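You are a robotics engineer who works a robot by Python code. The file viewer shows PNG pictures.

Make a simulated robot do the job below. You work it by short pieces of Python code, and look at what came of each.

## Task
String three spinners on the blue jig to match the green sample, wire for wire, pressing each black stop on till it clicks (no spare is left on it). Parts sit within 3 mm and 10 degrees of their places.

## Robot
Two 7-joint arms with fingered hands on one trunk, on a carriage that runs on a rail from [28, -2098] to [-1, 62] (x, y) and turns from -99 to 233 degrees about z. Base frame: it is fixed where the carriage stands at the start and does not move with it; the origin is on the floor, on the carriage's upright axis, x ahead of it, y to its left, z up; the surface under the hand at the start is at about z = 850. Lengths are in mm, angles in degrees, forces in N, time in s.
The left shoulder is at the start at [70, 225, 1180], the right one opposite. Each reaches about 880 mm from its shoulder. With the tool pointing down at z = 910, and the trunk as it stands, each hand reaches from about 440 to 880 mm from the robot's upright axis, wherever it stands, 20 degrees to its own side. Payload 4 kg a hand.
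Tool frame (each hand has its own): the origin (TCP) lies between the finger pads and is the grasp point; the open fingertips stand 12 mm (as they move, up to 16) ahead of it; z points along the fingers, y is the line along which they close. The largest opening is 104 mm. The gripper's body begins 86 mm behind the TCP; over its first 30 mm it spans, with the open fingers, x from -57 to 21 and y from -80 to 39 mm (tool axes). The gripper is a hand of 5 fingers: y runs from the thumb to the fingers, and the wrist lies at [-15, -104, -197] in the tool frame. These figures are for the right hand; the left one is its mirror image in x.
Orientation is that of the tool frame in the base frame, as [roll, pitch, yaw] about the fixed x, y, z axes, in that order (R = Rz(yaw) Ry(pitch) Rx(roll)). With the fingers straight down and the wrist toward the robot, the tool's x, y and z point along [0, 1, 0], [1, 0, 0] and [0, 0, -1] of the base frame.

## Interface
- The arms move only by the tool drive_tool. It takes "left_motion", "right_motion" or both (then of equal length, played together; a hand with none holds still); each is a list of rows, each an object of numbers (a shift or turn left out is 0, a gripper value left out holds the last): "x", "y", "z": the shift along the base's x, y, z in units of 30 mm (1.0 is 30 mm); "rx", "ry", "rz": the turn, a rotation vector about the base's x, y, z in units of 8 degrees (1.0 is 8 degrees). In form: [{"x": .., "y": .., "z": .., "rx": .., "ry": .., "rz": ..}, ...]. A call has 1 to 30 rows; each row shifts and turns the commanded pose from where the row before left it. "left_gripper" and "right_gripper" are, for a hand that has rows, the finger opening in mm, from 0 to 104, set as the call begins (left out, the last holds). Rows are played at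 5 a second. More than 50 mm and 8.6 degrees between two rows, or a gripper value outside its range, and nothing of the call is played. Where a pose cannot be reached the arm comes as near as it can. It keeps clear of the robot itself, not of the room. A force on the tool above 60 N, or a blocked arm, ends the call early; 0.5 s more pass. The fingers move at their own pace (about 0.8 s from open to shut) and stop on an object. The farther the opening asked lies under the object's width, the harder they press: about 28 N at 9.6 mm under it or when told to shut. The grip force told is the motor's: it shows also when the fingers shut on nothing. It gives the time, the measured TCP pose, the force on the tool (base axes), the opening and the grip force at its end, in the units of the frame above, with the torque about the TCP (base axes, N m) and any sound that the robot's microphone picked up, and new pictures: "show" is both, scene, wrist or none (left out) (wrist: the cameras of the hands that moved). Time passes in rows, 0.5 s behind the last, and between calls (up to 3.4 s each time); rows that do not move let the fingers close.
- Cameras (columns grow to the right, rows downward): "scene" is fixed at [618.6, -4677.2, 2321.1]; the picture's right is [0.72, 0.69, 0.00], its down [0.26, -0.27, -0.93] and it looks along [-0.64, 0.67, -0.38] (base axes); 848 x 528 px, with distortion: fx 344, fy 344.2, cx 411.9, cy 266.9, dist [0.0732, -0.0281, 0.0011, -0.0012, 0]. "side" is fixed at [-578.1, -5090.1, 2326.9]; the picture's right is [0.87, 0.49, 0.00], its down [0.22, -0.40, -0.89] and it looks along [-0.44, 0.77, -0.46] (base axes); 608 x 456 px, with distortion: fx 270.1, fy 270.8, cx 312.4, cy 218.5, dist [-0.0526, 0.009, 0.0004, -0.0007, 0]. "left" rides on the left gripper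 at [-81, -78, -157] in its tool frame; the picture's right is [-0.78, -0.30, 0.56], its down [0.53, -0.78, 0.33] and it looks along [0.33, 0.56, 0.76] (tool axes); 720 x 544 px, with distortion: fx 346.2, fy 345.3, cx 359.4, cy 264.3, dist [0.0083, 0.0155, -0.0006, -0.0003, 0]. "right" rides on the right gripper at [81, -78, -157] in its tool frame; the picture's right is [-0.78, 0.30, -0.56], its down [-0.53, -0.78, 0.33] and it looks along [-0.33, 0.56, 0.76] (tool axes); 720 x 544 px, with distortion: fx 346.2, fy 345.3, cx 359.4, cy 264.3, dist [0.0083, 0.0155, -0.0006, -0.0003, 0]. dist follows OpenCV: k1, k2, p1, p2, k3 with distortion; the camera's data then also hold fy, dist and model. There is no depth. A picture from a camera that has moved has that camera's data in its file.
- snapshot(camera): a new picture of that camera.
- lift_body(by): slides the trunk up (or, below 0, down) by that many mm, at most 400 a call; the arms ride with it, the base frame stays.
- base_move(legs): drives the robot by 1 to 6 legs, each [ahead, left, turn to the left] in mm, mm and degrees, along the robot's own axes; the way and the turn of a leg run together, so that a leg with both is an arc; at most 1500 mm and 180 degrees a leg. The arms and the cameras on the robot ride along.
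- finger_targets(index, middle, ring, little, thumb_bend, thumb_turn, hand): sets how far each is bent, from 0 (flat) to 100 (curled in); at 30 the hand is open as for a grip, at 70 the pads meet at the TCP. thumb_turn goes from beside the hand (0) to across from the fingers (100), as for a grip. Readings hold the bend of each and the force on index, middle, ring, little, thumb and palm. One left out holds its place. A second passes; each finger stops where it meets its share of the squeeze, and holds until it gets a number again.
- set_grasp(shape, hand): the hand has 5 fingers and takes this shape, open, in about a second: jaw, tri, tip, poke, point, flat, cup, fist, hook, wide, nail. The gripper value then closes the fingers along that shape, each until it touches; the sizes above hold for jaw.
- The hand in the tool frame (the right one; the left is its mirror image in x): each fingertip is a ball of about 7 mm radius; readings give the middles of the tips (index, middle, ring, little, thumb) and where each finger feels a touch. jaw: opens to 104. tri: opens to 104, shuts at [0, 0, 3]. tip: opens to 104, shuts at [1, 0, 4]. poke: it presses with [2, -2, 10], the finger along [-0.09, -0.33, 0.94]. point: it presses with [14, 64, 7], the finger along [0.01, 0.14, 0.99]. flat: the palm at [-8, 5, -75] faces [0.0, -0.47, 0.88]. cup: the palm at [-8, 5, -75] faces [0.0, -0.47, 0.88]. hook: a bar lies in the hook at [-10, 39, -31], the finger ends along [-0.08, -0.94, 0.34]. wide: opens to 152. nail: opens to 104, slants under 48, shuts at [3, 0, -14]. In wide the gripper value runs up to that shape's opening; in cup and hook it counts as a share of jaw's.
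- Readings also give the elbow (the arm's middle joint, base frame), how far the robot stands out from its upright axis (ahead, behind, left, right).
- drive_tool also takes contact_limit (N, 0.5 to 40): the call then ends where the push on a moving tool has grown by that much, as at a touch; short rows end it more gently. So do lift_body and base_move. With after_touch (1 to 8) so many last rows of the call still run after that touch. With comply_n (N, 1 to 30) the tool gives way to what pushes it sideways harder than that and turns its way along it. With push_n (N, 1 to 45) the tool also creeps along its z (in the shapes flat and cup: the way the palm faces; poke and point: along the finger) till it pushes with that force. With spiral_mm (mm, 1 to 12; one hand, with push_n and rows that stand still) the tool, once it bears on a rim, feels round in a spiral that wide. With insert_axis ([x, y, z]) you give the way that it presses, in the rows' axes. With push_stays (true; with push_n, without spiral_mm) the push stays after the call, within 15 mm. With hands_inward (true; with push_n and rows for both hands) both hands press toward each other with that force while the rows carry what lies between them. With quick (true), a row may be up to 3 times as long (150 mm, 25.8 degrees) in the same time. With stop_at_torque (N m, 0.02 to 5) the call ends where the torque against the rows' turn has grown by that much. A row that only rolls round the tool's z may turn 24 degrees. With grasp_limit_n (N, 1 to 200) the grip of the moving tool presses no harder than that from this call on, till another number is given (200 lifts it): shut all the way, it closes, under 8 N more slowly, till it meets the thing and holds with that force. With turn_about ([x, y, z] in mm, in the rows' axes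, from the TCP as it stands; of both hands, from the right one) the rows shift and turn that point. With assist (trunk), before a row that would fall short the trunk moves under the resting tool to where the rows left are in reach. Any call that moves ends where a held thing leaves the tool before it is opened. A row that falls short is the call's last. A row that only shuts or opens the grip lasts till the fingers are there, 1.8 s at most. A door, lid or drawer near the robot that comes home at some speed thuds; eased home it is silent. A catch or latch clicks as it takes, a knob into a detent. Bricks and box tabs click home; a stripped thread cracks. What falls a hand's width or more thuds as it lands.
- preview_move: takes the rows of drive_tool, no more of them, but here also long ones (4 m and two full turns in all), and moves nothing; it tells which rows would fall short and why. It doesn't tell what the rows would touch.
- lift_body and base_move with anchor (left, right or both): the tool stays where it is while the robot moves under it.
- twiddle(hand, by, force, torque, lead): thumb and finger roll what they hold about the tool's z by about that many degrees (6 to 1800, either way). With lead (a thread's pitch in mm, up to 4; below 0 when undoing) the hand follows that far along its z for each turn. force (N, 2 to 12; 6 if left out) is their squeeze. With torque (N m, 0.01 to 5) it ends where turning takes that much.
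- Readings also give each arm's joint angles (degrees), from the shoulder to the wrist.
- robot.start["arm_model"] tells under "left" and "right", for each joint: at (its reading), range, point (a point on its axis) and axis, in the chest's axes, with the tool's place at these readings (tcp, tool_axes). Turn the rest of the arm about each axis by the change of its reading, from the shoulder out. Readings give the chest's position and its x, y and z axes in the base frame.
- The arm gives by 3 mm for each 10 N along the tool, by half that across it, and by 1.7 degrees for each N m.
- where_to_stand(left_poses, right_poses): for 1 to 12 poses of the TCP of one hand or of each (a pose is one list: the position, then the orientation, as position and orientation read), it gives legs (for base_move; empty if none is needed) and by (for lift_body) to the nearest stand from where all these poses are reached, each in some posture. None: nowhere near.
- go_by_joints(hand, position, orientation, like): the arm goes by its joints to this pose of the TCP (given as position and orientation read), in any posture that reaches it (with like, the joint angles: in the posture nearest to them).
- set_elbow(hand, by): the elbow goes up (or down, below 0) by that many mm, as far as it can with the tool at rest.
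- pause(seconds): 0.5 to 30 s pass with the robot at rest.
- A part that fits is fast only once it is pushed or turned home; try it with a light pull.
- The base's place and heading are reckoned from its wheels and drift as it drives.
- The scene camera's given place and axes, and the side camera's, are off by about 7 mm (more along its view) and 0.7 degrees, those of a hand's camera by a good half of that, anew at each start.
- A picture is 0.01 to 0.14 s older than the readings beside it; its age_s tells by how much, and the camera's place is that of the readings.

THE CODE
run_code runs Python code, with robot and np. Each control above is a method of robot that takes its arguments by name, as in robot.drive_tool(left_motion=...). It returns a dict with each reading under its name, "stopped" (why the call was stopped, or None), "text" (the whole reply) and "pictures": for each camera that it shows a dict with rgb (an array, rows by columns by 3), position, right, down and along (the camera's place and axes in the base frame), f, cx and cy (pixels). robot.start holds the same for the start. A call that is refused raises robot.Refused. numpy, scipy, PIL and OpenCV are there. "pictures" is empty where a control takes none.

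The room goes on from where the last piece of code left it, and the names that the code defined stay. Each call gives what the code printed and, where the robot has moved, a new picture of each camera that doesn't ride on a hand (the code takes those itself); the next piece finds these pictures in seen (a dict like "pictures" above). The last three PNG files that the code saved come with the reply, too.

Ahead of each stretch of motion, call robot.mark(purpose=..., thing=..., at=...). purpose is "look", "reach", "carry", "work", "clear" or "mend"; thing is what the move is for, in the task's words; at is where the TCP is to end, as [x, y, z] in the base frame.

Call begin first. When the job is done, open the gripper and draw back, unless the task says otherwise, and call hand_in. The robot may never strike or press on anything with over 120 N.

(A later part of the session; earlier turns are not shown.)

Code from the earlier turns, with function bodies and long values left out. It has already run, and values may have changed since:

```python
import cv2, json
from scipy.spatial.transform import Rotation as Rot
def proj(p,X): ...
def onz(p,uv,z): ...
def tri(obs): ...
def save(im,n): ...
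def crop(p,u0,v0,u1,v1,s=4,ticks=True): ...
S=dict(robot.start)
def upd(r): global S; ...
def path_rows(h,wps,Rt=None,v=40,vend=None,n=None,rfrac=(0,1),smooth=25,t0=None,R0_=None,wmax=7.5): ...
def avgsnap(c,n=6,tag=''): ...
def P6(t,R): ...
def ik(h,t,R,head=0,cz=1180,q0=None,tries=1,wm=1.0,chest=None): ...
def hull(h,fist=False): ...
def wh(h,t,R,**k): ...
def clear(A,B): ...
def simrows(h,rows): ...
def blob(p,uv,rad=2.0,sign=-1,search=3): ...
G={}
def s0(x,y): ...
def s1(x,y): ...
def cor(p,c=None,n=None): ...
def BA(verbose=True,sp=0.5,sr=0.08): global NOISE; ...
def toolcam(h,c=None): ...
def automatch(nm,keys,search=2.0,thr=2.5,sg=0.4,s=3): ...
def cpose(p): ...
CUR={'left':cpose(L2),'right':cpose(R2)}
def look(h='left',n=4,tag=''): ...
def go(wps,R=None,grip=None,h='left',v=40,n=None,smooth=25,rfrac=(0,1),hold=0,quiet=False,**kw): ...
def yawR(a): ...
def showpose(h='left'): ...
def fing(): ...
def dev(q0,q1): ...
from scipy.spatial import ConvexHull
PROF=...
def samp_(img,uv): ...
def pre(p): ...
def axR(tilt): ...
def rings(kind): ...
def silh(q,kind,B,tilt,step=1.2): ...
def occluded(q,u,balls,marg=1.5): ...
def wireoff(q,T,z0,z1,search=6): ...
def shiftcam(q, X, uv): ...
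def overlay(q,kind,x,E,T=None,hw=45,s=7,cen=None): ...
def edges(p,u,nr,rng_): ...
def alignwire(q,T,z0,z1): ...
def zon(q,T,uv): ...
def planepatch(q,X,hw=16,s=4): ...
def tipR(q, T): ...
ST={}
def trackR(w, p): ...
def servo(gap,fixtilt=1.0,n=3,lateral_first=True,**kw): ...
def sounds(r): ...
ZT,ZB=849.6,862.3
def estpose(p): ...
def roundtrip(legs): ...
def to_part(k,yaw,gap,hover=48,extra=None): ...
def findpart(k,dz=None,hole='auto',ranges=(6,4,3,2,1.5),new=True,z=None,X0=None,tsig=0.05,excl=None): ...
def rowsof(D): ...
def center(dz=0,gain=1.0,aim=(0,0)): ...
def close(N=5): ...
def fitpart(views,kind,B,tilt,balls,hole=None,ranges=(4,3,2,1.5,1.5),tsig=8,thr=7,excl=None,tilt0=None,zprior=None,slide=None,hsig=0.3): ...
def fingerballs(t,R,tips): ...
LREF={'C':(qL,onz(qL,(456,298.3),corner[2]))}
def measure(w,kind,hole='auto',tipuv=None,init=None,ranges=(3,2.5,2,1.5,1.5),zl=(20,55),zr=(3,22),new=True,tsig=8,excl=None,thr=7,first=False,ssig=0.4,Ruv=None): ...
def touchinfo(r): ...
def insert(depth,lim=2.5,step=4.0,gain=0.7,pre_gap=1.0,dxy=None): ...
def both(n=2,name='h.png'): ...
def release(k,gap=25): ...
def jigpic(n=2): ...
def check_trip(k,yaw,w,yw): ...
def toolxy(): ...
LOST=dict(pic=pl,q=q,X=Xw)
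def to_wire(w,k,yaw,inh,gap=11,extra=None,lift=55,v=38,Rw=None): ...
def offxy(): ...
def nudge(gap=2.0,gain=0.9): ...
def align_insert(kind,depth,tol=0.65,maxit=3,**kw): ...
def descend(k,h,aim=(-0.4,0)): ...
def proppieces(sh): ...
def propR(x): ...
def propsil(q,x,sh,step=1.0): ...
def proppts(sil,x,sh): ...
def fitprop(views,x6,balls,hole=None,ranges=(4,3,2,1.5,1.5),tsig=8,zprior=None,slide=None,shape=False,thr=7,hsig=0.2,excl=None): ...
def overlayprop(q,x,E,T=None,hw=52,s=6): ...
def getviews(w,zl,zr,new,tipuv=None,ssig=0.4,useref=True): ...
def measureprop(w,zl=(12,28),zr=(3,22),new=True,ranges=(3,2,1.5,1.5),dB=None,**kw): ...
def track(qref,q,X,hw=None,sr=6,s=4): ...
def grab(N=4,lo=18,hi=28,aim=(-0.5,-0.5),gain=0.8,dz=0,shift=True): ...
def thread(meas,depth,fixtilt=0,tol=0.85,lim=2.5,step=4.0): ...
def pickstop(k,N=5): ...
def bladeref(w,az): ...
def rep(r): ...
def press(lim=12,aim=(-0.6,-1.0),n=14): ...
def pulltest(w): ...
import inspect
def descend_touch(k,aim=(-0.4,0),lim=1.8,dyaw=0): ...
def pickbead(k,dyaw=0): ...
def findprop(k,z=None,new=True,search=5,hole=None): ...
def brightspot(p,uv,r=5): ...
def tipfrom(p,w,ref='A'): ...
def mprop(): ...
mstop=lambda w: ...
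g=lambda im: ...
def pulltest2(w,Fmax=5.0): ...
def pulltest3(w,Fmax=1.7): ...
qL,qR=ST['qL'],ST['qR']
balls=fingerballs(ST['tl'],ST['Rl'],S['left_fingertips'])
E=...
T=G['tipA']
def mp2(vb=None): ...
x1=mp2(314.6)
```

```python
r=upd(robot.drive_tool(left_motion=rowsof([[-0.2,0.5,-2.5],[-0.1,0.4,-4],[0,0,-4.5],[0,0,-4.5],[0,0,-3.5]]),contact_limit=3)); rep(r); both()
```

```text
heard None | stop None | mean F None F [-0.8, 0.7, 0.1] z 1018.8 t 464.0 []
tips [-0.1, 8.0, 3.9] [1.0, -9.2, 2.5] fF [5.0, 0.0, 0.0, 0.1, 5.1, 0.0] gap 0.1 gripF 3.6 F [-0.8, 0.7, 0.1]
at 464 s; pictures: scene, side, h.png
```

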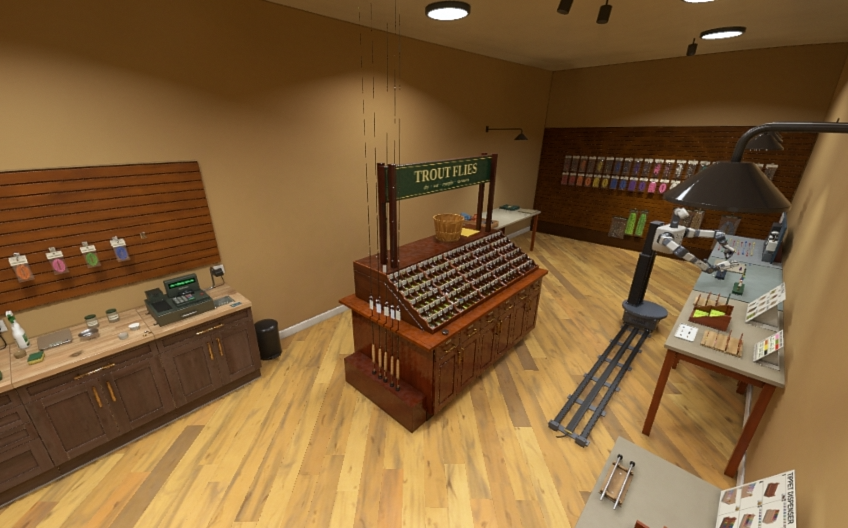

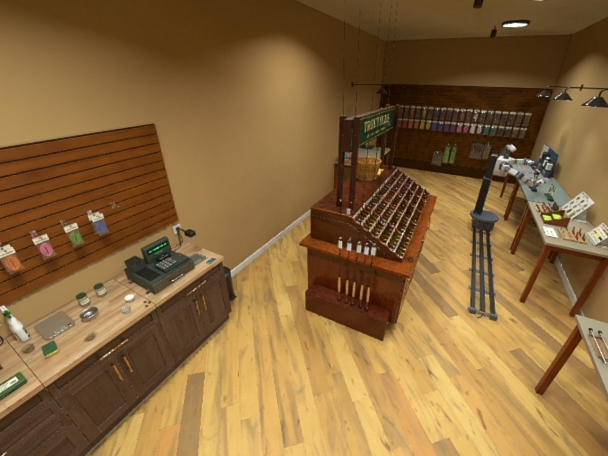

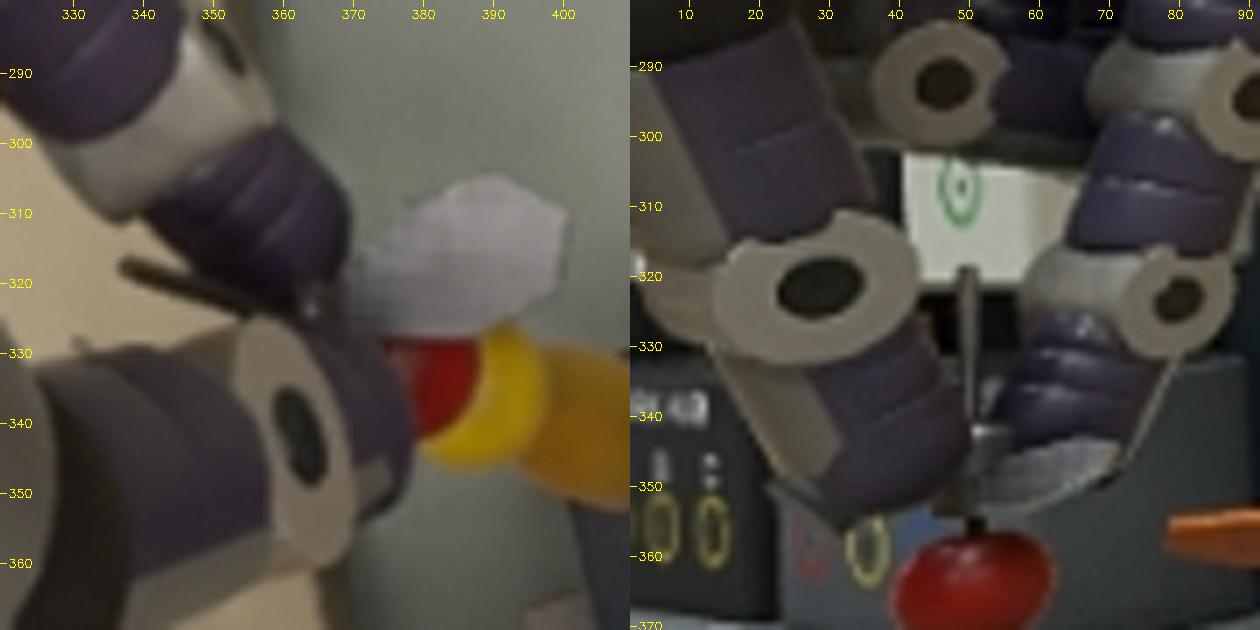

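```python
release('prop_silver',22)
p=look('left',4); CUR['left']=estpose(p); save(p['rgb'],'l.png'); save(g(crop(p,320,280,430,380,7)),'h.png'); jigpic()
print(list(LOST.keys()),LOST['X'],S['left_joint angles'],S['left_elbow'])
```

```text
released ([], None) []
['pic', 'q', 'X'] [487.59047503 -85.77073186 856.1       ] [86.9, 49.5, -79.3, 124.3, 55.8, -101.3, 91.4] [398.6, 397.1, 1171.6]
at 465 s; pictures: scene, side, l.png, h.png, r.png
```

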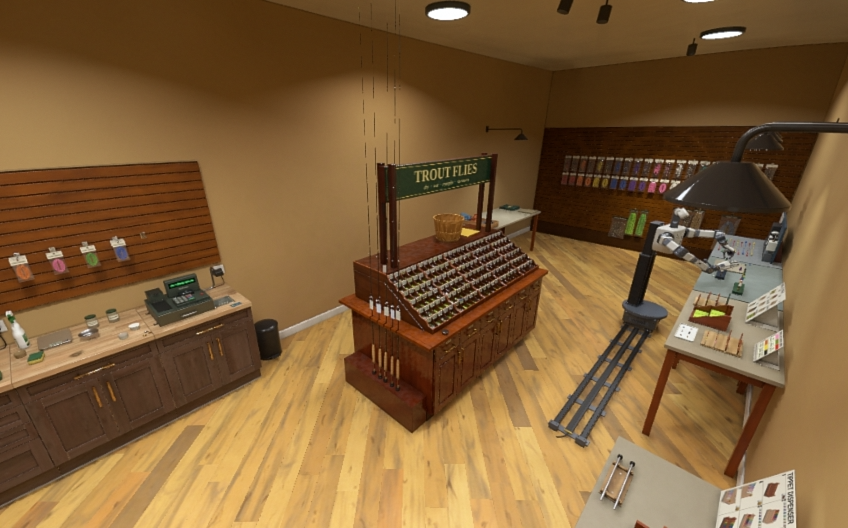

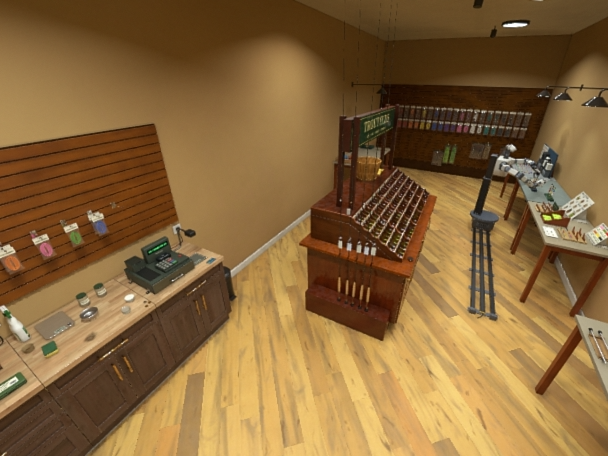

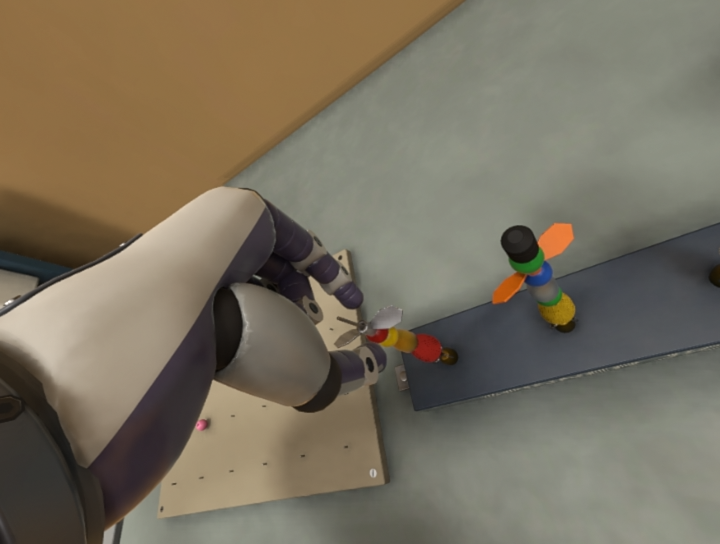

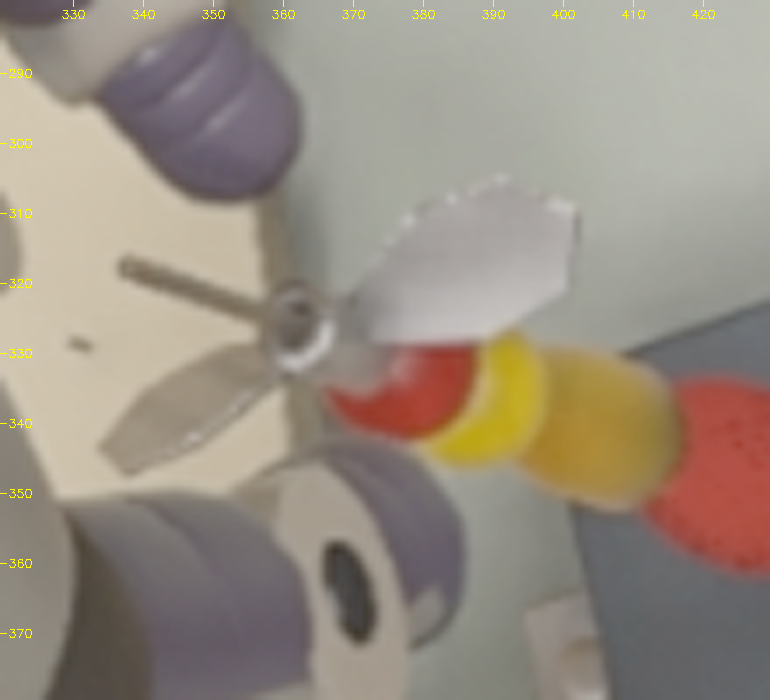

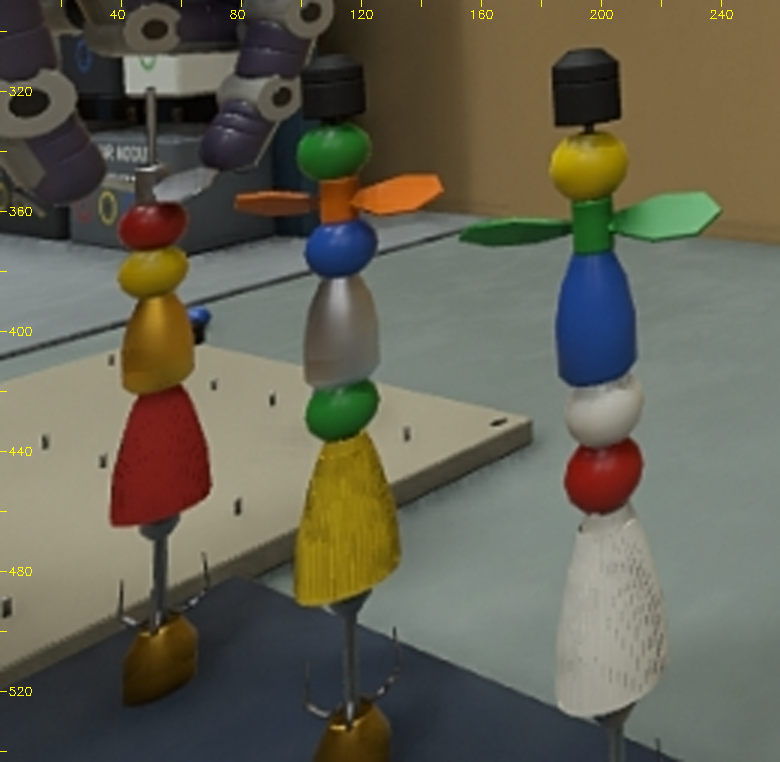

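```python
def Rpick(psi,al): return yawR(psi)*Rot.from_euler('y',al,degrees=True)
def Rthread(b,azy):
    b=np.array(b,float); b/=np.linalg.norm(b); yh=np.array([0,1.,0])-b[1]*b; yh/=np.linalg.norm(yh)
    Mt=np.c_[b,yh,np.cross(b,yh)]; d=np.array([0,0,-1.]); yb=np.array([np.cos(np.radians(azy)),np.sin(np.radians(azy)),0]); Mb=np.c_[d,yb,np.cross(d,yb)]
    return Rot.from_matrix(Mb@Mt.T)
WB=np.array([487.6,-85.8,ZT+6.7]); bore=np.array([np.cos(np.radians(58)),np.sin(np.radians(58)),0]); CT=np.array([-1.4,-0.3,4.9]); T=G['tipA']
tr,Rr=cpose(look('right',1)); HR=wh('right',tr,Rr)
def stackclear(H):
    o=[]
    for w in 'ABC':
        Tw=G['tip'+w]; d=np.linalg.norm(H[:,:2]-Tw[:2],axis=1); dz=np.maximum(0,H[:,2]-1043); rad=np.where(abs(H[:,2]-1009)<H[:,3]+6,24,9.5)
        o.append((np.hypot(np.maximum(0,d-rad),dz)-H[:,3]).min())
    return np.round(o)
def lh(t,R):
    P=np.array([(0,17,4,8),(0,-17,3,9),(0,30,-15,11),(0,42,-40,13),(0,-28,-17,13),(0,-48,-45,17),(12,20,-35,13),(38,20,-48,13),(36,-8,-63,9),(0,40,-75,20),(38,40,-80,20),(0,-30,-85,28),(20,-10,-105,40),(15,-50,-135,42),(15,-104,-197,50),(-87,-88,-171,26),(-45,-85,-165,20)],float)
    return np.c_[R.apply(P[:,:3])+t,P[:,3]]
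for psi,al in ((-60,38),(-60,32),(-57,38)):
    Rp=Rpick(psi,al); tp=WB-Rp.apply(CT); b=Rp.inv().apply(bore); H=lh(tp,Rp)
    print(psi,al,'b',b.round(2),'tcp',tp.round(1),'stacks',stackclear(H),'right',round(clear(H,HR)),'low',(H[:,2]-H[:,3]-ZT).round()[:9],'maxx',(H[:4,0]+H[:4,3]).round(1))
    q,e,m,el=ik('left',tp,Rp,head=-12,q0=S['left_joint angles']); print('  pick',q.round(),round(e,1),round(m),el.round())
    for azy in (-18,-35,0):
        Rt=Rthread(b,azy); tt=T+[0,0,-6]-Rt.apply(CT); H=lh(tt,Rt); q2,e,m,el=ik('left',tt,Rt,head=-12,q0=q)
        print('  thread',azy,q2.round(),round(e,1),round(m),el.round(),'stacks',stackclear(H[4:]),'low',(H[:,2]-H[:,3]-T[2]).round()[:9],'turn',round(np.degrees((Rt*Rp.inv()).magnitude())))
```

```text
-60 38 b [ 0.7  -0.47  0.54] tcp [486.1 -87.  861. ] stacks [151.  73.  23.] right 46 low [ 0.  0. 12. 30. 12. 30. 33. 60. 74.] maxx [504.7 488.2 504.1 498.8]
  pick [  83.   19. -113.  118.   20.  -82.   55.] 0.0 26 [ 452.  229. 1132.]
  thread -18 [ 75.  83. -92. 120.  28.   9.  94.] 0.0 24 [ 243.  521. 1163.] stacks [ 13.  97. 187.] low [ -6. -23.   7.  24. -21. -19.   3.  -8.  -8.] turn 91
  thread -35 [  91.   76. -108.  107.    6.   32.  117.] 0.0 37 [ 280.  504. 1175.] stacks [ 13.  98. 188.] low [ -6. -23.   7.  24. -21. -19.   3.  -8.  -8.] turn 90
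  thread 0 [ 30.  82. -49. 133. -16. -21. 137.] 0.0 11 [ 225.  525. 1135.] stacks [ 13.  90. 180.] low [ -6. -23.   7.  24. -21. -19.   3.  -8.  -8.] turn 94
-60 32 b [ 0.75 -0.47  0.47] tcp [486.5 -86.8 861.2] stacks [140.  73.  16.] right 43 low [ 0.  0. 13. 33. 13. 33. 35. 59. 75.] maxx [504.9 488.4 505.6 502.2]
  pick [  74.   25. -101.  118.   21.  -80.   46.] 0.0 26 [ 438.  263. 1089.]
  thread -18 [ 73.  82. -93. 117.  31.  16.  94.] 0.0 27 [ 248.  518. 1159.] stacks [ -2.  83. 174.] low [ -7. -23.   5.  21. -23. -23.  -1. -14. -15.] turn 91
  thread -35 [  82.   75. -101.  103.    8.   38.  117.] 0.0 41 [ 288.  499. 1162.] stacks [ -2.  87. 178.] low [ -7. -23.   5.  21. -23. -23.  -1. -14. -15.] turn 90
  thread 0 [ -3.  69. -11. 130.  15. -13. 100.] 0.0 14 [ 195.  513. 1056.] stacks [ -2.  77. 166.] low [ -7. -23.   5.  21. -23. -23.  -1. -14. -15.] turn 94
-57 38 b [ 0.71 -0.42  0.56] tcp [486.2 -87.1 861. ] stacks [152.  74.  22.] right 44 low [ 0.  0. 12. 30. 12. 30. 33. 60. 74.] maxx [505.5 487.4 505.8 501.4]
  pick [  78.   19. -108.  117.   19.  -86.   52.] 0.0 27 [ 447.  231. 1107.]
  thread -18 [  89.   83. -107.  120.   20.    8.  106.] 0.0 24 [ 246.  520. 1173.] stacks [ 13.  97. 187.] low [ -7. -22.   6.  23. -19. -16.   2.  -9.  -7.] turn 91
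  thread -35 [  95.   76. -112.  107.    3.   31.  122.] 0.0 35 [ 282.  502. 1181.] stacks [ 13.  98. 187.] low [ -7. -22.   6.  23. -19. -16.   2.  -9.  -7.] turn 90
  thread 0 [ 38.  83. -55. 133.  -8. -21. 133.] 0.0 11 [ 228.  525. 1142.] stacks [ 13.  90. 180.] low [ -7. -22.   6.  23. -19. -16.   2.  -9.  -7.] turn 94
at 465 s; pictures: none, as the robot has not moved
```

```python
print(PROF['bead'], WB, bore, CT)
pl=avgsnap('left',3,''); pr=avgsnap('right',3,'')
save(np.hstack([pl['rgb'],pr['rgb']]),'a.png')
```

```text
[(0, np.float64(2.9792321621694358)), (np.float64(0.8020638198615666), np.float64(4.227464898400444)), (np.float64(1.860433536288105), np.float64(5.268205528689233)), (np.float64(3.1219811344679287), np.float64(6.050372501725946)), (np.float64(4.524787432531135), np.float64(6.535575558493829)), (np.float64(6.0), np.float64(6.7)), (np.float64(7.475212567468866), np.float64(6.535575558493829)), (np.float64(8.878018865532074), np.float64(6.050372501725946)), (np.float64(10.139566463711896), np.float64(5.268205528689233)), (np.float64(11.197936180138434), np.float64(4.227464898400444)), (12, np.float64(2.9792321621694358))] [487.6 -85.8 856.3] [0.52991926 0.8480481  0.        ] [-1.4 -0.3  4.9]
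at 465 s; pictures: a.png
```

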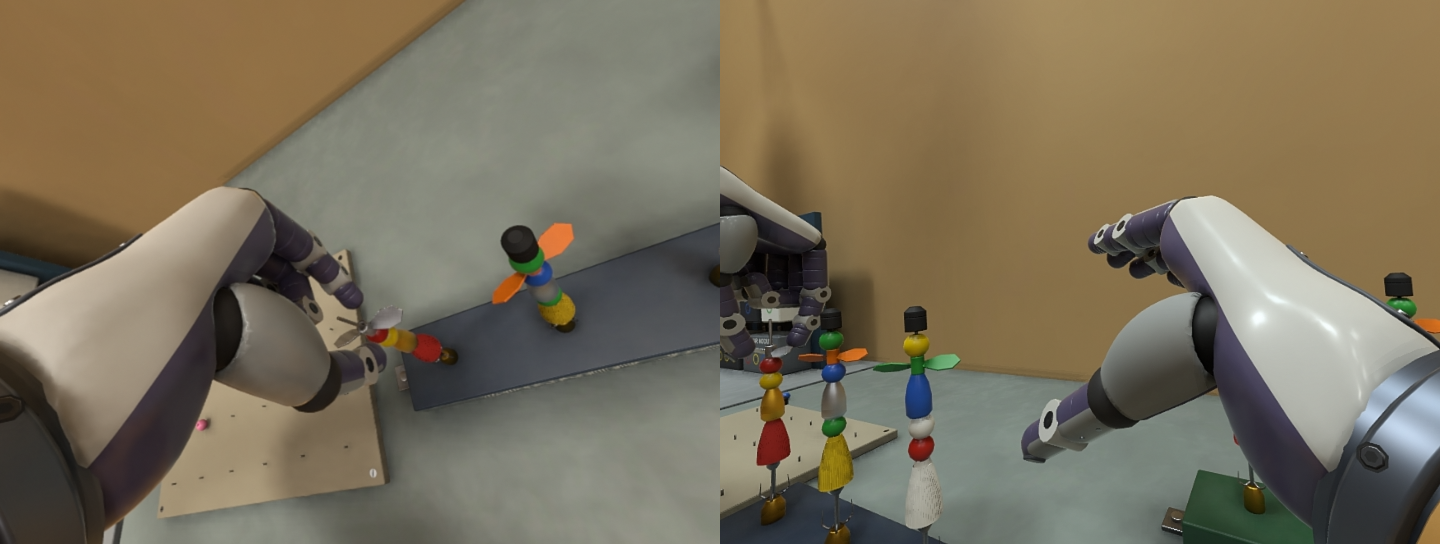

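```python
def simrows(rows,t,R):
    out=[]
    for r in rows:
        t=t+30*np.array([r.get('x',0),r.get('y',0),r.get('z',0)]); R=Rot.from_rotvec(np.radians(8*np.array([r.get('rx',0),r.get('ry',0),r.get('rz',0)])))*R; out.append((t.copy(),R))
    return out
def jigclear(H):
    lo=np.array([505.3,-135,849.6]); hi=np.array([575,130,876.6]); d=np.linalg.norm(np.maximum(0,np.maximum(lo-H[:,:3],H[:,:3]-hi)),axis=1)-H[:,3]; return d.min()
def rclear(H): return (np.linalg.norm(H[:,None,:3]-HR[None,:,:3],axis=2)-H[:,None,3]-HR[None,:,3]).min()
def checkrows(rows,t,R,q0=None):
    q=np.array(S['left_joint angles'] if q0 is None else q0,float)
    for tt,RR in simrows(rows,t,R):
        H=lh(tt,RR); q,e,m,el=ik('left',tt,RR,head=-12,q0=q)
        print(tt.round(),'stack',stackclear(H),'jig',round(jigclear(H)),'table',round((H[:,2]-H[:,3]).min()-ZT),'right',round(rclear(H)),'ik',round(e,1),round(m),q.round())
    return q
RP=Rpick(-60,38); zt=RP.apply([0,0,1]); TP=WB-RP.apply(CT); print(TP,zt)
hov=TP-42*zt
t0,R0=CUR['left']
wps=[[t0[0],t0[1],1082],[465,35,1078],[432,-75,985],hov-25*zt,hov]
rows=path_rows('left',wps,RP,v=40,smooth=28,rfrac=(0.15,0.88),t0=t0,R0_=R0); print(len(rows))
checkrows(rows,t0,R0)
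print(robot.preview_move(left_motion=rows)['text'][:600])
```

```text
[486.09283772 -87.01657071 861.02317876] [ 0.53317848  0.30783074 -0.78801075]
17
[ 538.   88. 1030.] stack [ -2.  67. 156.] jig 142 table 169 right 218 ik 0.1 20 [ 110.   49. -104.  124.   65.  -89.   98.]
[ 538.   88. 1052.] stack [  0.  71. 158.] jig 163 table 190 right 230 ik 0.0 21 [ 122.   47. -114.  123.   71.  -83.   99.]
[ 534.   85. 1073.] stack [ 18.  73. 161.] jig 184 table 211 right 243 ik 0.0 21 [ 126.   46. -114.  123.   75.  -84.   98.]
[ 520.   75. 1081.] stack [ 26.  69. 156.] jig 192 table 219 right 244 ik 0.0 18 [ 128.   44. -114.  126.   75.  -84.   96.]
[ 498.   59. 1080.] stack [ 36.  58. 140.] jig 192 table 217 right 228 ik 0.0 15 [ 130.   41. -115.  129.   75.  -83.   95.]
[ 477.   43. 1078.] stack [ 55.  54. 125.] jig 191 table 215 right 215 ik 0.0 12 [ 131.   37. -114.  132.   74.  -83.   95.]
[ 463.   25. 1069.] stack [ 74.  50. 107.] jig 184 table 206 right 200 ik 0.0 10 [ 130.   33. -114.  134.   72.  -83.   95.]
[ 456.    6. 1053.] stack [92. 45. 85.] jig 170 table 190 right 180 ik 0.0 10 [ 128.   28. -114.  134.   68.  -82.   94.]
[ 450.  -14. 1036.] stack [104.  53.  66.] jig 155 table 173 right 155 ik 0.0 10 [ 125.   24. -115.  134.   64.  -82.   93.]
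[ 444.  -34. 1020.] stack [120.  57.  57.] jig 140 table 157 right 131 ik 0.0 10 [ 122.   19. -115.  134.   60.  -83.   91.]
[ 438.  -54. 1003.] stack [139.  74.  51.] jig 127 table 140 right 111 ik 0.0 11 [ 119.   15. -116.  133.   56.  -83.   88.]
[435. -72. 984.] stack [157.  93.  56.] jig 112 table 122 right 96 ik 0.0 13 [ 115.   12. -116.  131.   51.  -84.   84.]
[438. -85. 963.] stack [167.  92.  52.] jig 92 table 101 right 85 ik 0.0 15 [ 110.   11. -116.  129.   45.  -85.   77.]
[444. -96. 939.] stack [178. 102.  51.] jig 70 table 78 right 78 ik 0.0 17 [ 103.   11. -116.  127.   38.  -85.   68.]
[ 452. -103.  916.] stack [180. 109.  57.] jig 48 table 55 right 63 ik 0.0 20 [  97.   11. -115.  124.   33.  -85.   64.]
[ 459. -103.  901.] stack [177. 103.  51.] jig 34 table 40 right 54 ik 0.0 22 [  93.   13. -115.  122.   30.  -85.   62.]
[ 464. -100.  894.] stack [172.  98.  48.] jig 26 table 33 right 50 ik 0.0 22 [  91.   14. -115.  122.   28.  -85.   61.]
every row is in reach
left fingertips at the last pose, as now bent (base frame): [[475.0, -114.0, 891.0], [442.0, -108.0, 937.0], [448.0, -101.0, 953.0], [451.0, -97.0, 965.0], [456.0, -83.0, 892.0]]
at 465 s; pictures: scene, side
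```

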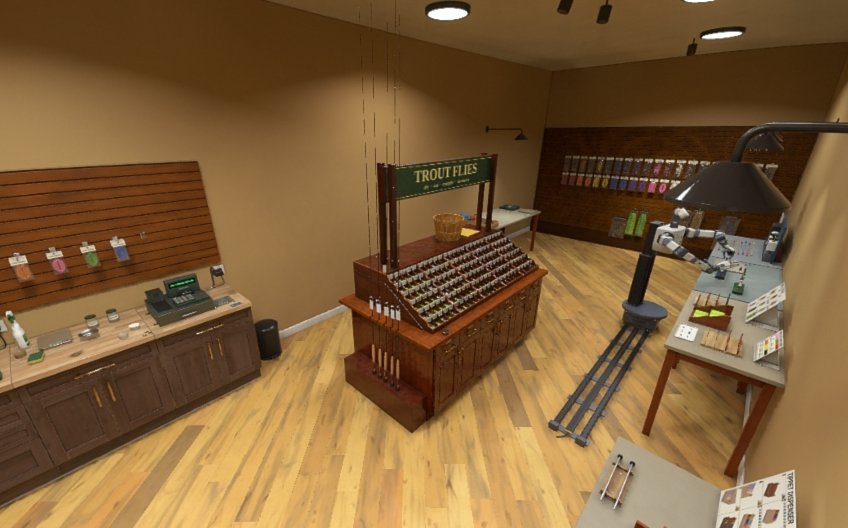

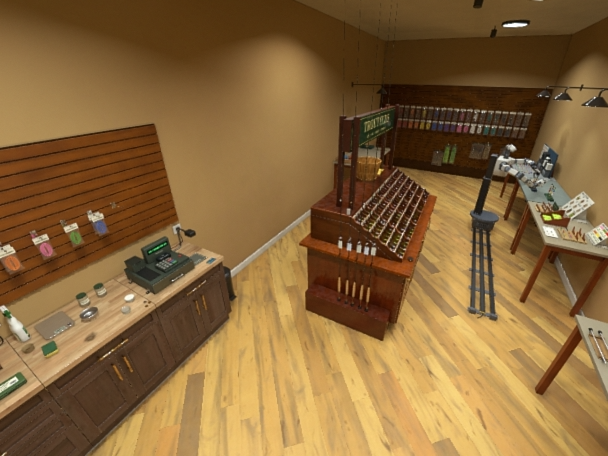

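```python
robot.mark(purpose='mend',thing='white bead',at=[486.,-87.,861.])
r=go(wps,RP,v=40,smooth=28,rfrac=(0.15,0.88)); print(S['left_joint angles']); fing()
pL=look('left',4); pR=look('right',3)
print(proj(cor(pL),WB), estpose(pL)[0], cpose(pL)[0])
uv=proj(cor(pL),WB)[0].astype(int)
save(np.hstack([pL['rgb'],pR['rgb']]),'a.png')
save(crop(pL,uv[0]-60,uv[1]-50,uv[0]+60,uv[1]+50,8),'b.png')
```

```text
left t 469.2 stop None pos [464.2, -101.8, 894.4] ori [-179.6, -38.0, 29.7] F [0.5, 0.1, 0.2] gap 20.4 gripF 0.0
[93.2, 12.7, -116.6, 121.1, 28.9, -83.6, 62.8]
tips [0.2, 18.2, 3.7] [0.2, -18.8, 3.0] fF [0.1, 0.0, 0.0, 0.0, 0.1, 0.0] gap 20.4 gripF 0.0 F [0.5, 0.1, 0.2]
[[398.52547536 338.37191526]] [ 463.7556708  -101.12295008  894.04227321] [ 463.3113416  -100.44590015  893.68454641]
at 469 s; pictures: scene, side, a.png, b.png
```

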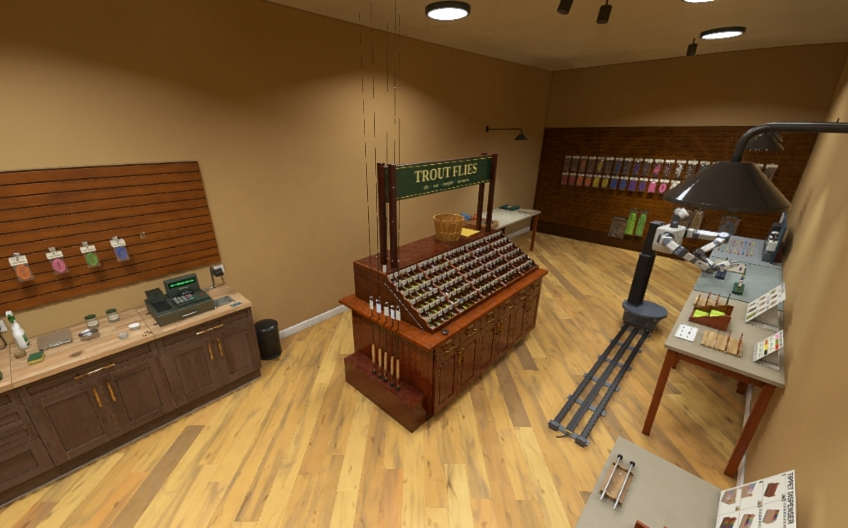

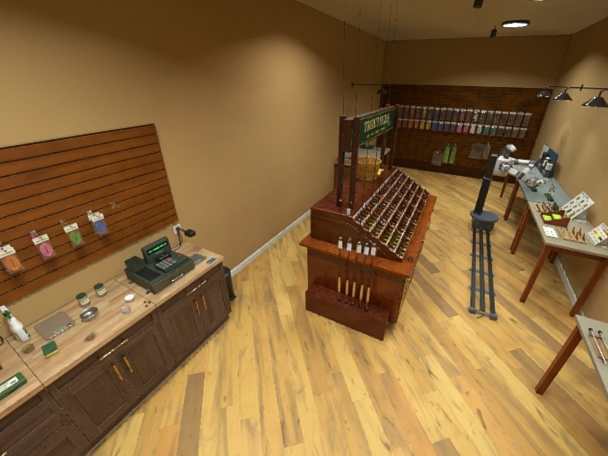

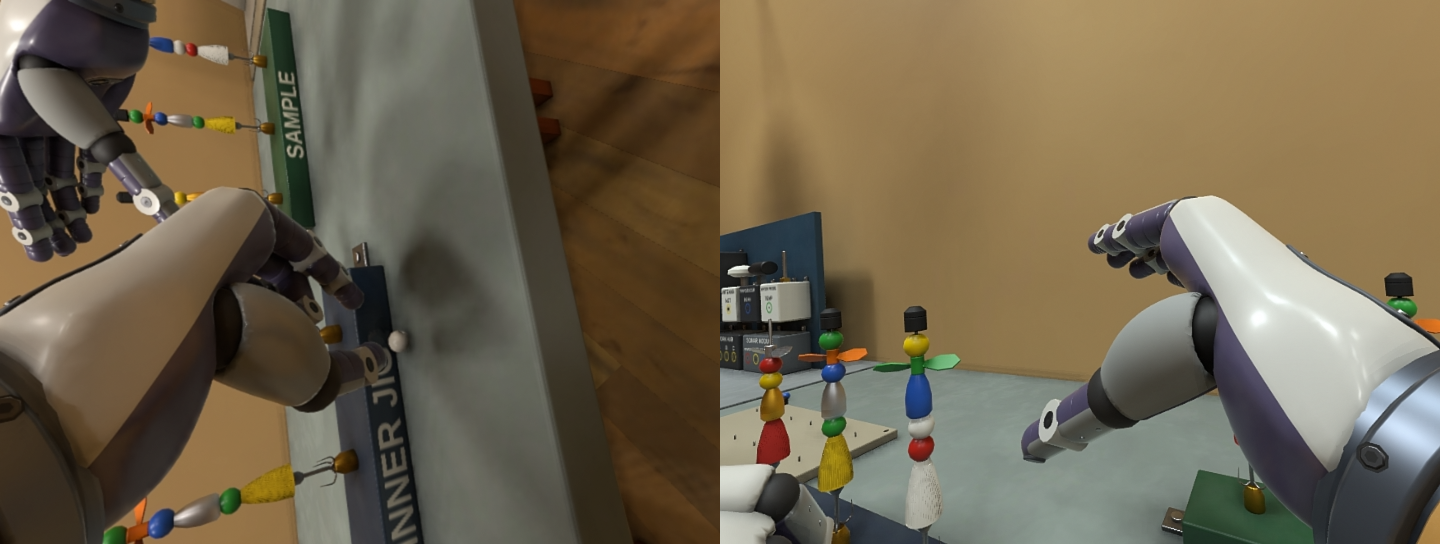

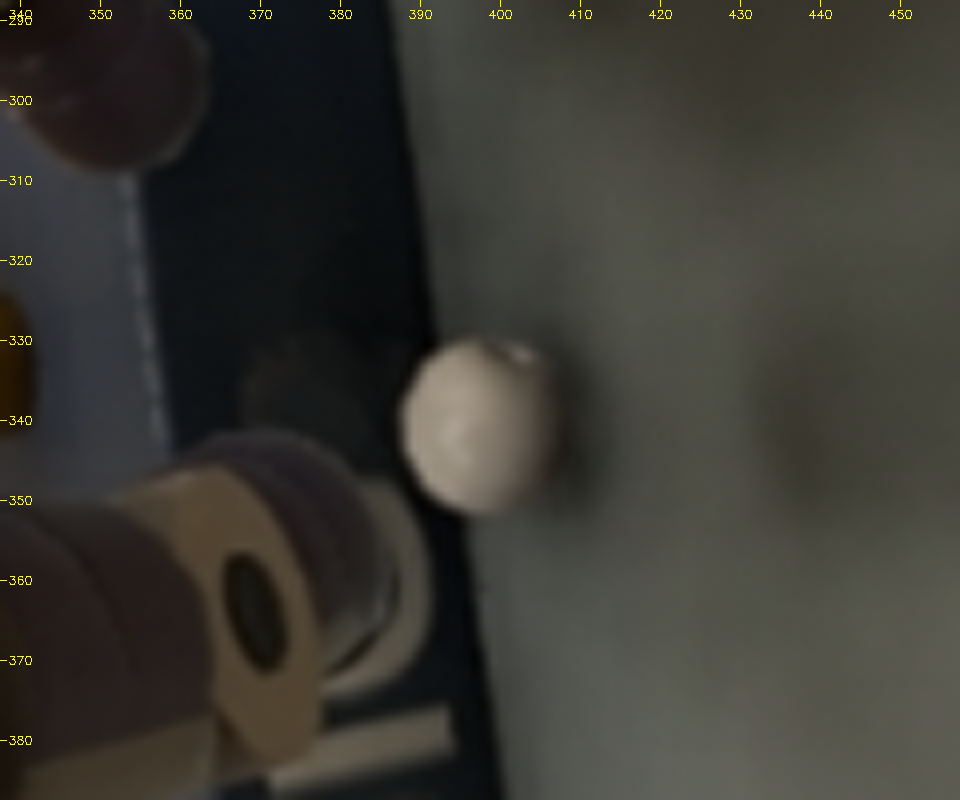

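```python
pL=look('left',10); PH=pL
t,R=estpose(pL); q=cor(pL); q['position']=t+R.apply(toolcam('left')['position']); QH=q
def drawbead(q,C,ax,im,u0,v0,s,col=(0,255,255)):
    ax=np.array(ax,float); ax/=np.linalg.norm(ax); Ra=Rot.align_vectors([ax],[[0,0,1]])[0]
    Pb=rings('bead')-[0,0,6]; uv=proj(q,Ra.apply(Pb)+C); iv=ConvexHull(uv).vertices
    f=lambda a:tuple((((np.array(a)-[u0,v0]+.5)*s-.5)*8).round().astype(int))
    for a in uv[iv][::2]: cv2.circle(im,f(a),8,col,-1,cv2.LINE_AA,3)
    th=np.linspace(0,2*np.pi,24,endpoint=False)
    for sg in (1,-1):
        if (sg*ax)@(q['position']-C)>0:
            for rr in (2.98,):
                for a in proj(q,C+Ra.apply(np.c_[rr*np.cos(th),rr*np.sin(th),np.full(24,6.*sg)])): cv2.circle(im,f(a),8,(255,0,255),-1,cv2.LINE_AA,3)
    return im
C=onz(q,[398.5,340.8],856.3); print(C)
im=g(crop(pL,378,322,420,360,20)); im2=drawbead(q,C,bore,im.copy(),378,322,20)
save(np.hstack([im,im2]),'b.png')
# jig face foot and top edge
for uv in [(386.2,290),(389.3,315),(397.2,362),(400.3,386)]: print(onz(q,uv,ZT).round(1))
for uv in [(353.5,311),(358,340)]: print(onz(q,uv,876.6).round(1))
print(q['position'])
```

```text
[489.18825836 -84.83097652 856.3       ]
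[ 509.  -118.9  849.6]
[ 509.6 -101.1  849.6]
[507.6 -68.4 849.6]
[508.  -52.1 849.6]
[ 509.1 -107.3  876.6]
[507.6 -87.8 876.6]
[ 289.09236965 -110.70838121  965.24051371]
at 469 s; pictures: b.png
```

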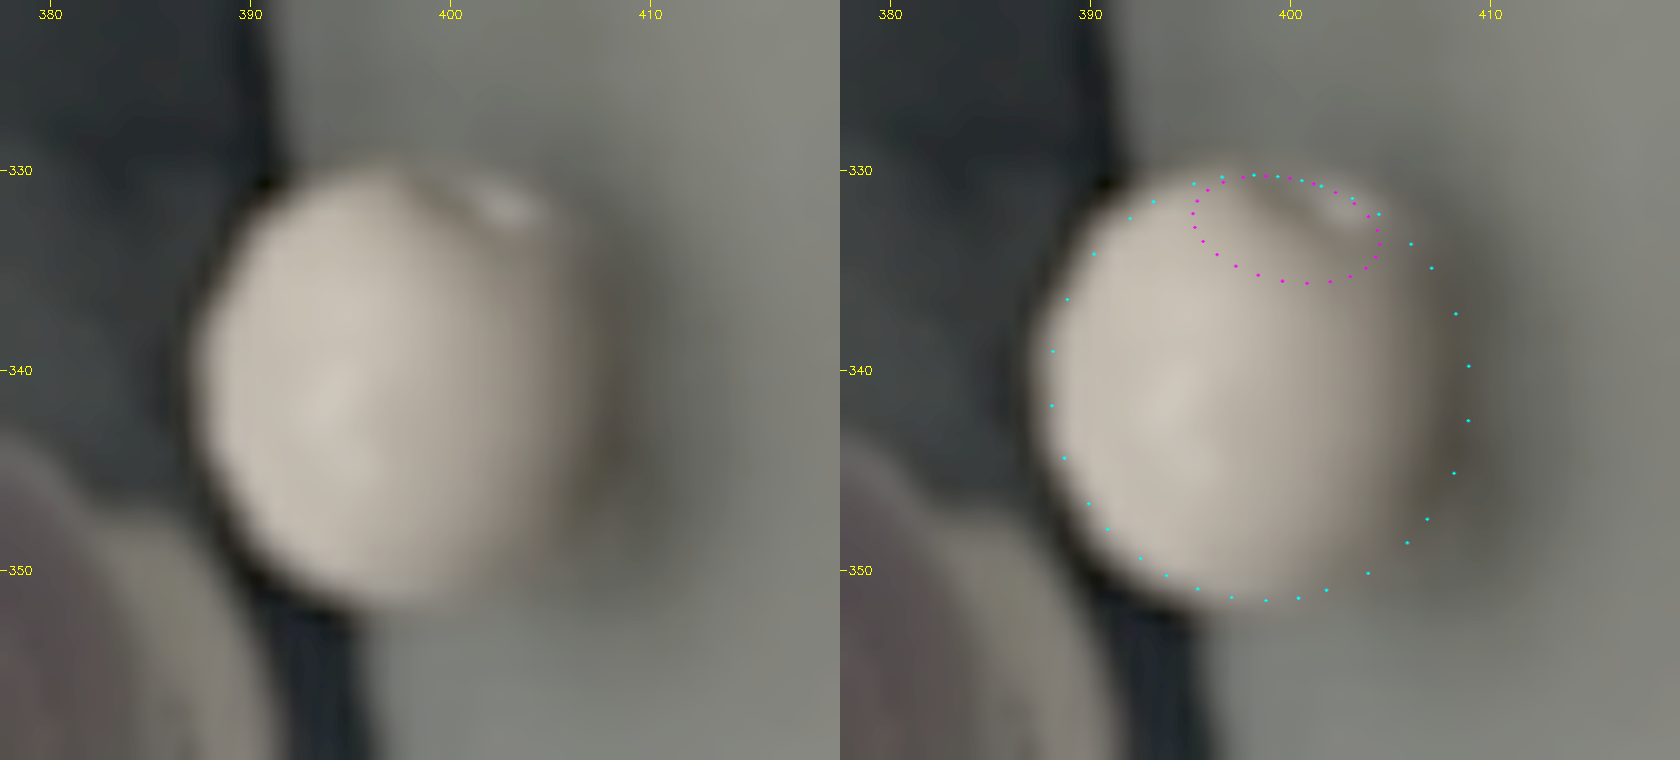

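```python
def dirv(az,el): return np.array([np.cos(np.radians(az))*np.cos(np.radians(el)),np.sin(np.radians(az))*np.cos(np.radians(el)),np.sin(np.radians(el))])
C=onz(q,[398.2,340.6],856.3)
ims=[]
base=g(crop(pL,384,324,414,356,13,ticks=False))
for el in (0,8,16):
    ims.append(np.hstack([drawbead(q,C,dirv(az,el),base.copy(),384,324,13) for az in (64,72,80,88)]))
save(np.vstack(ims),'b.png')
print([k for k in LOST] if isinstance(LOST,dict) else type(LOST))
```

```text
['pic', 'q', 'X']
at 469 s; pictures: b.png
```

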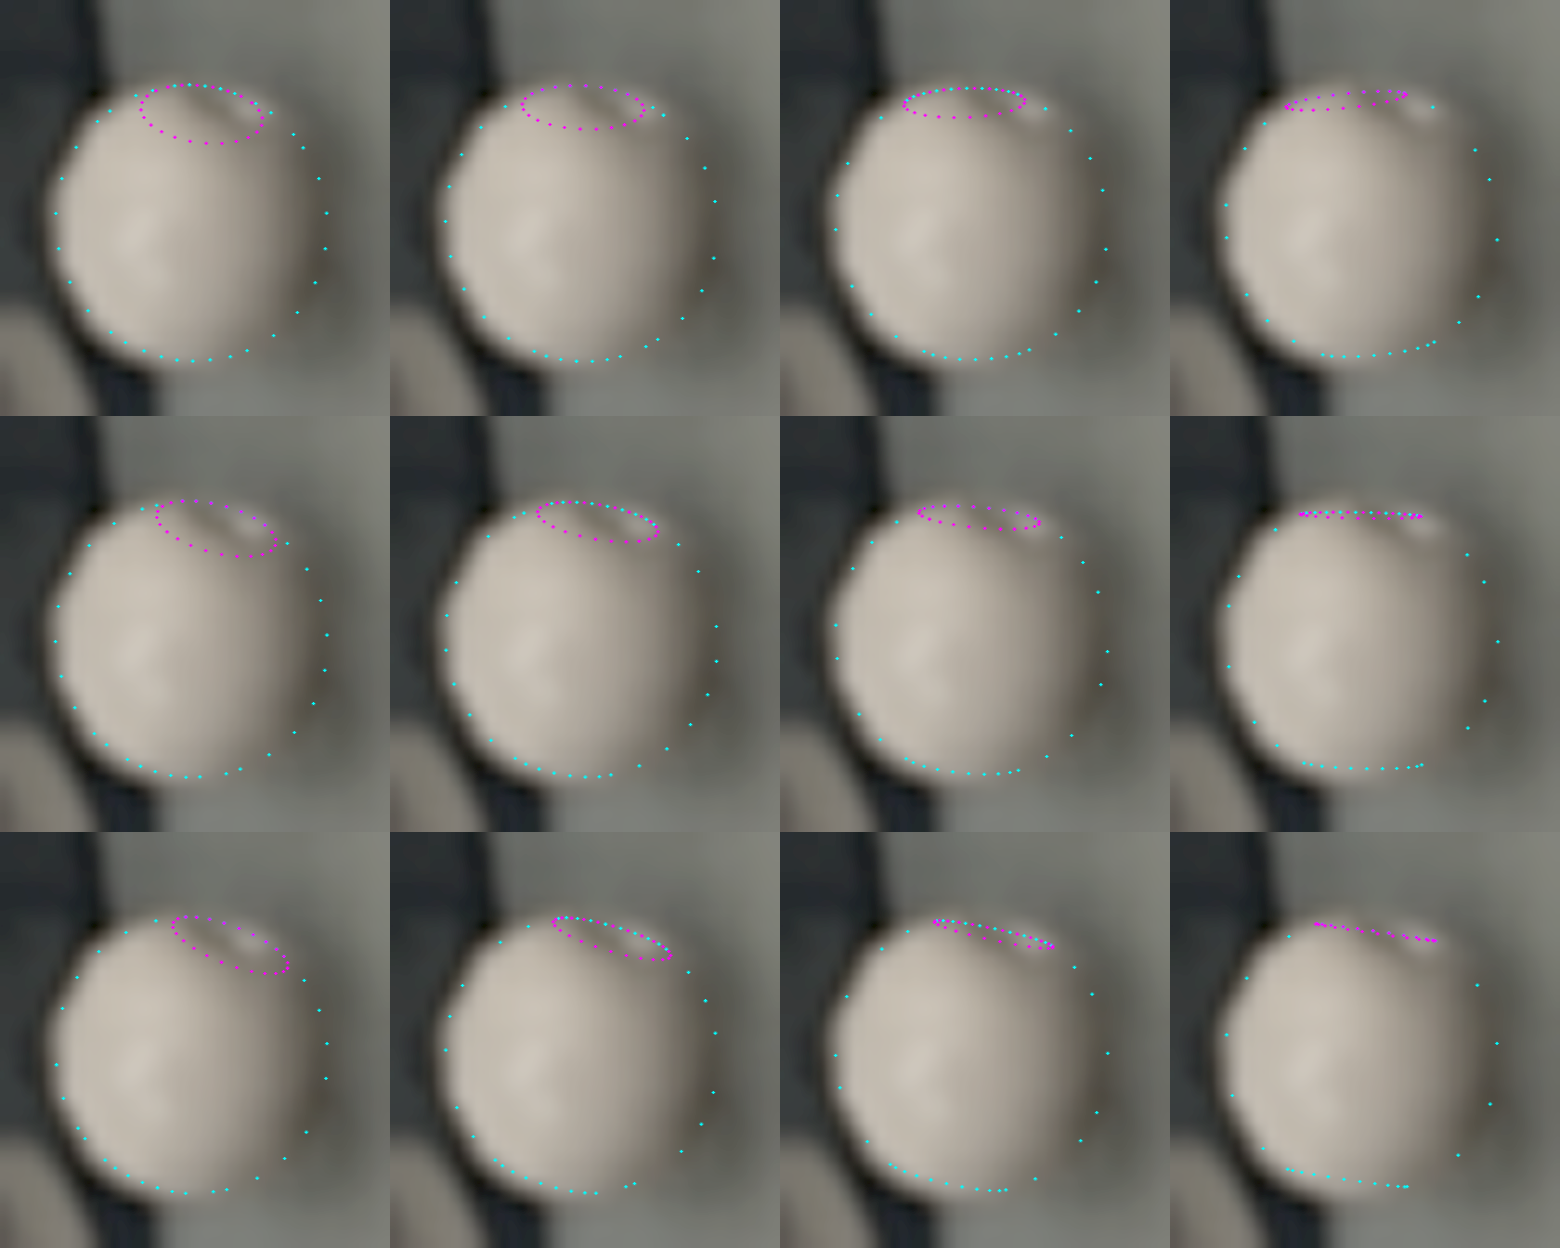

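```python
q0=LOST['q']; print(q0['position'], LOST['X'])
uv0=proj(q0,LOST['X'])[0]; print(uv0)
u0,v0=int(uv0[0])-12,int(uv0[1])-12
base0=g(crop(q0,u0,v0,u0+25,v0+25,16,ticks=False))
ims=[base0]+[drawbead(q0,np.array(LOST['X']),dirv(az,el),base0.copy(),u0,v0,16) for az,el in((58,0),(64,16),(60,22))]
b2=g(crop(pL,386,327,411,352,16,ticks=False))
ims2=[b2]+[drawbead(q,C,dirv(az,el),b2.copy(),386,327,16) for az,el in((58,0),(64,16),(60,22))]
save(np.vstack([np.hstack(ims),np.hstack(ims2)]),'b.png')
print(tri([(q0,uv0),(q,np.array([398.2,340.6]))]))
```

```text
[ 430.27482658 -104.38760114 1211.84003734] [487.59047503 -85.77073186 856.1       ]
[526.3 401. ]
(array([487.33096252, -85.53840448, 857.51315361]), [array([-0.1,  0.3]), array([-0.1, -0.5])])
at 469 s; pictures: b.png
```

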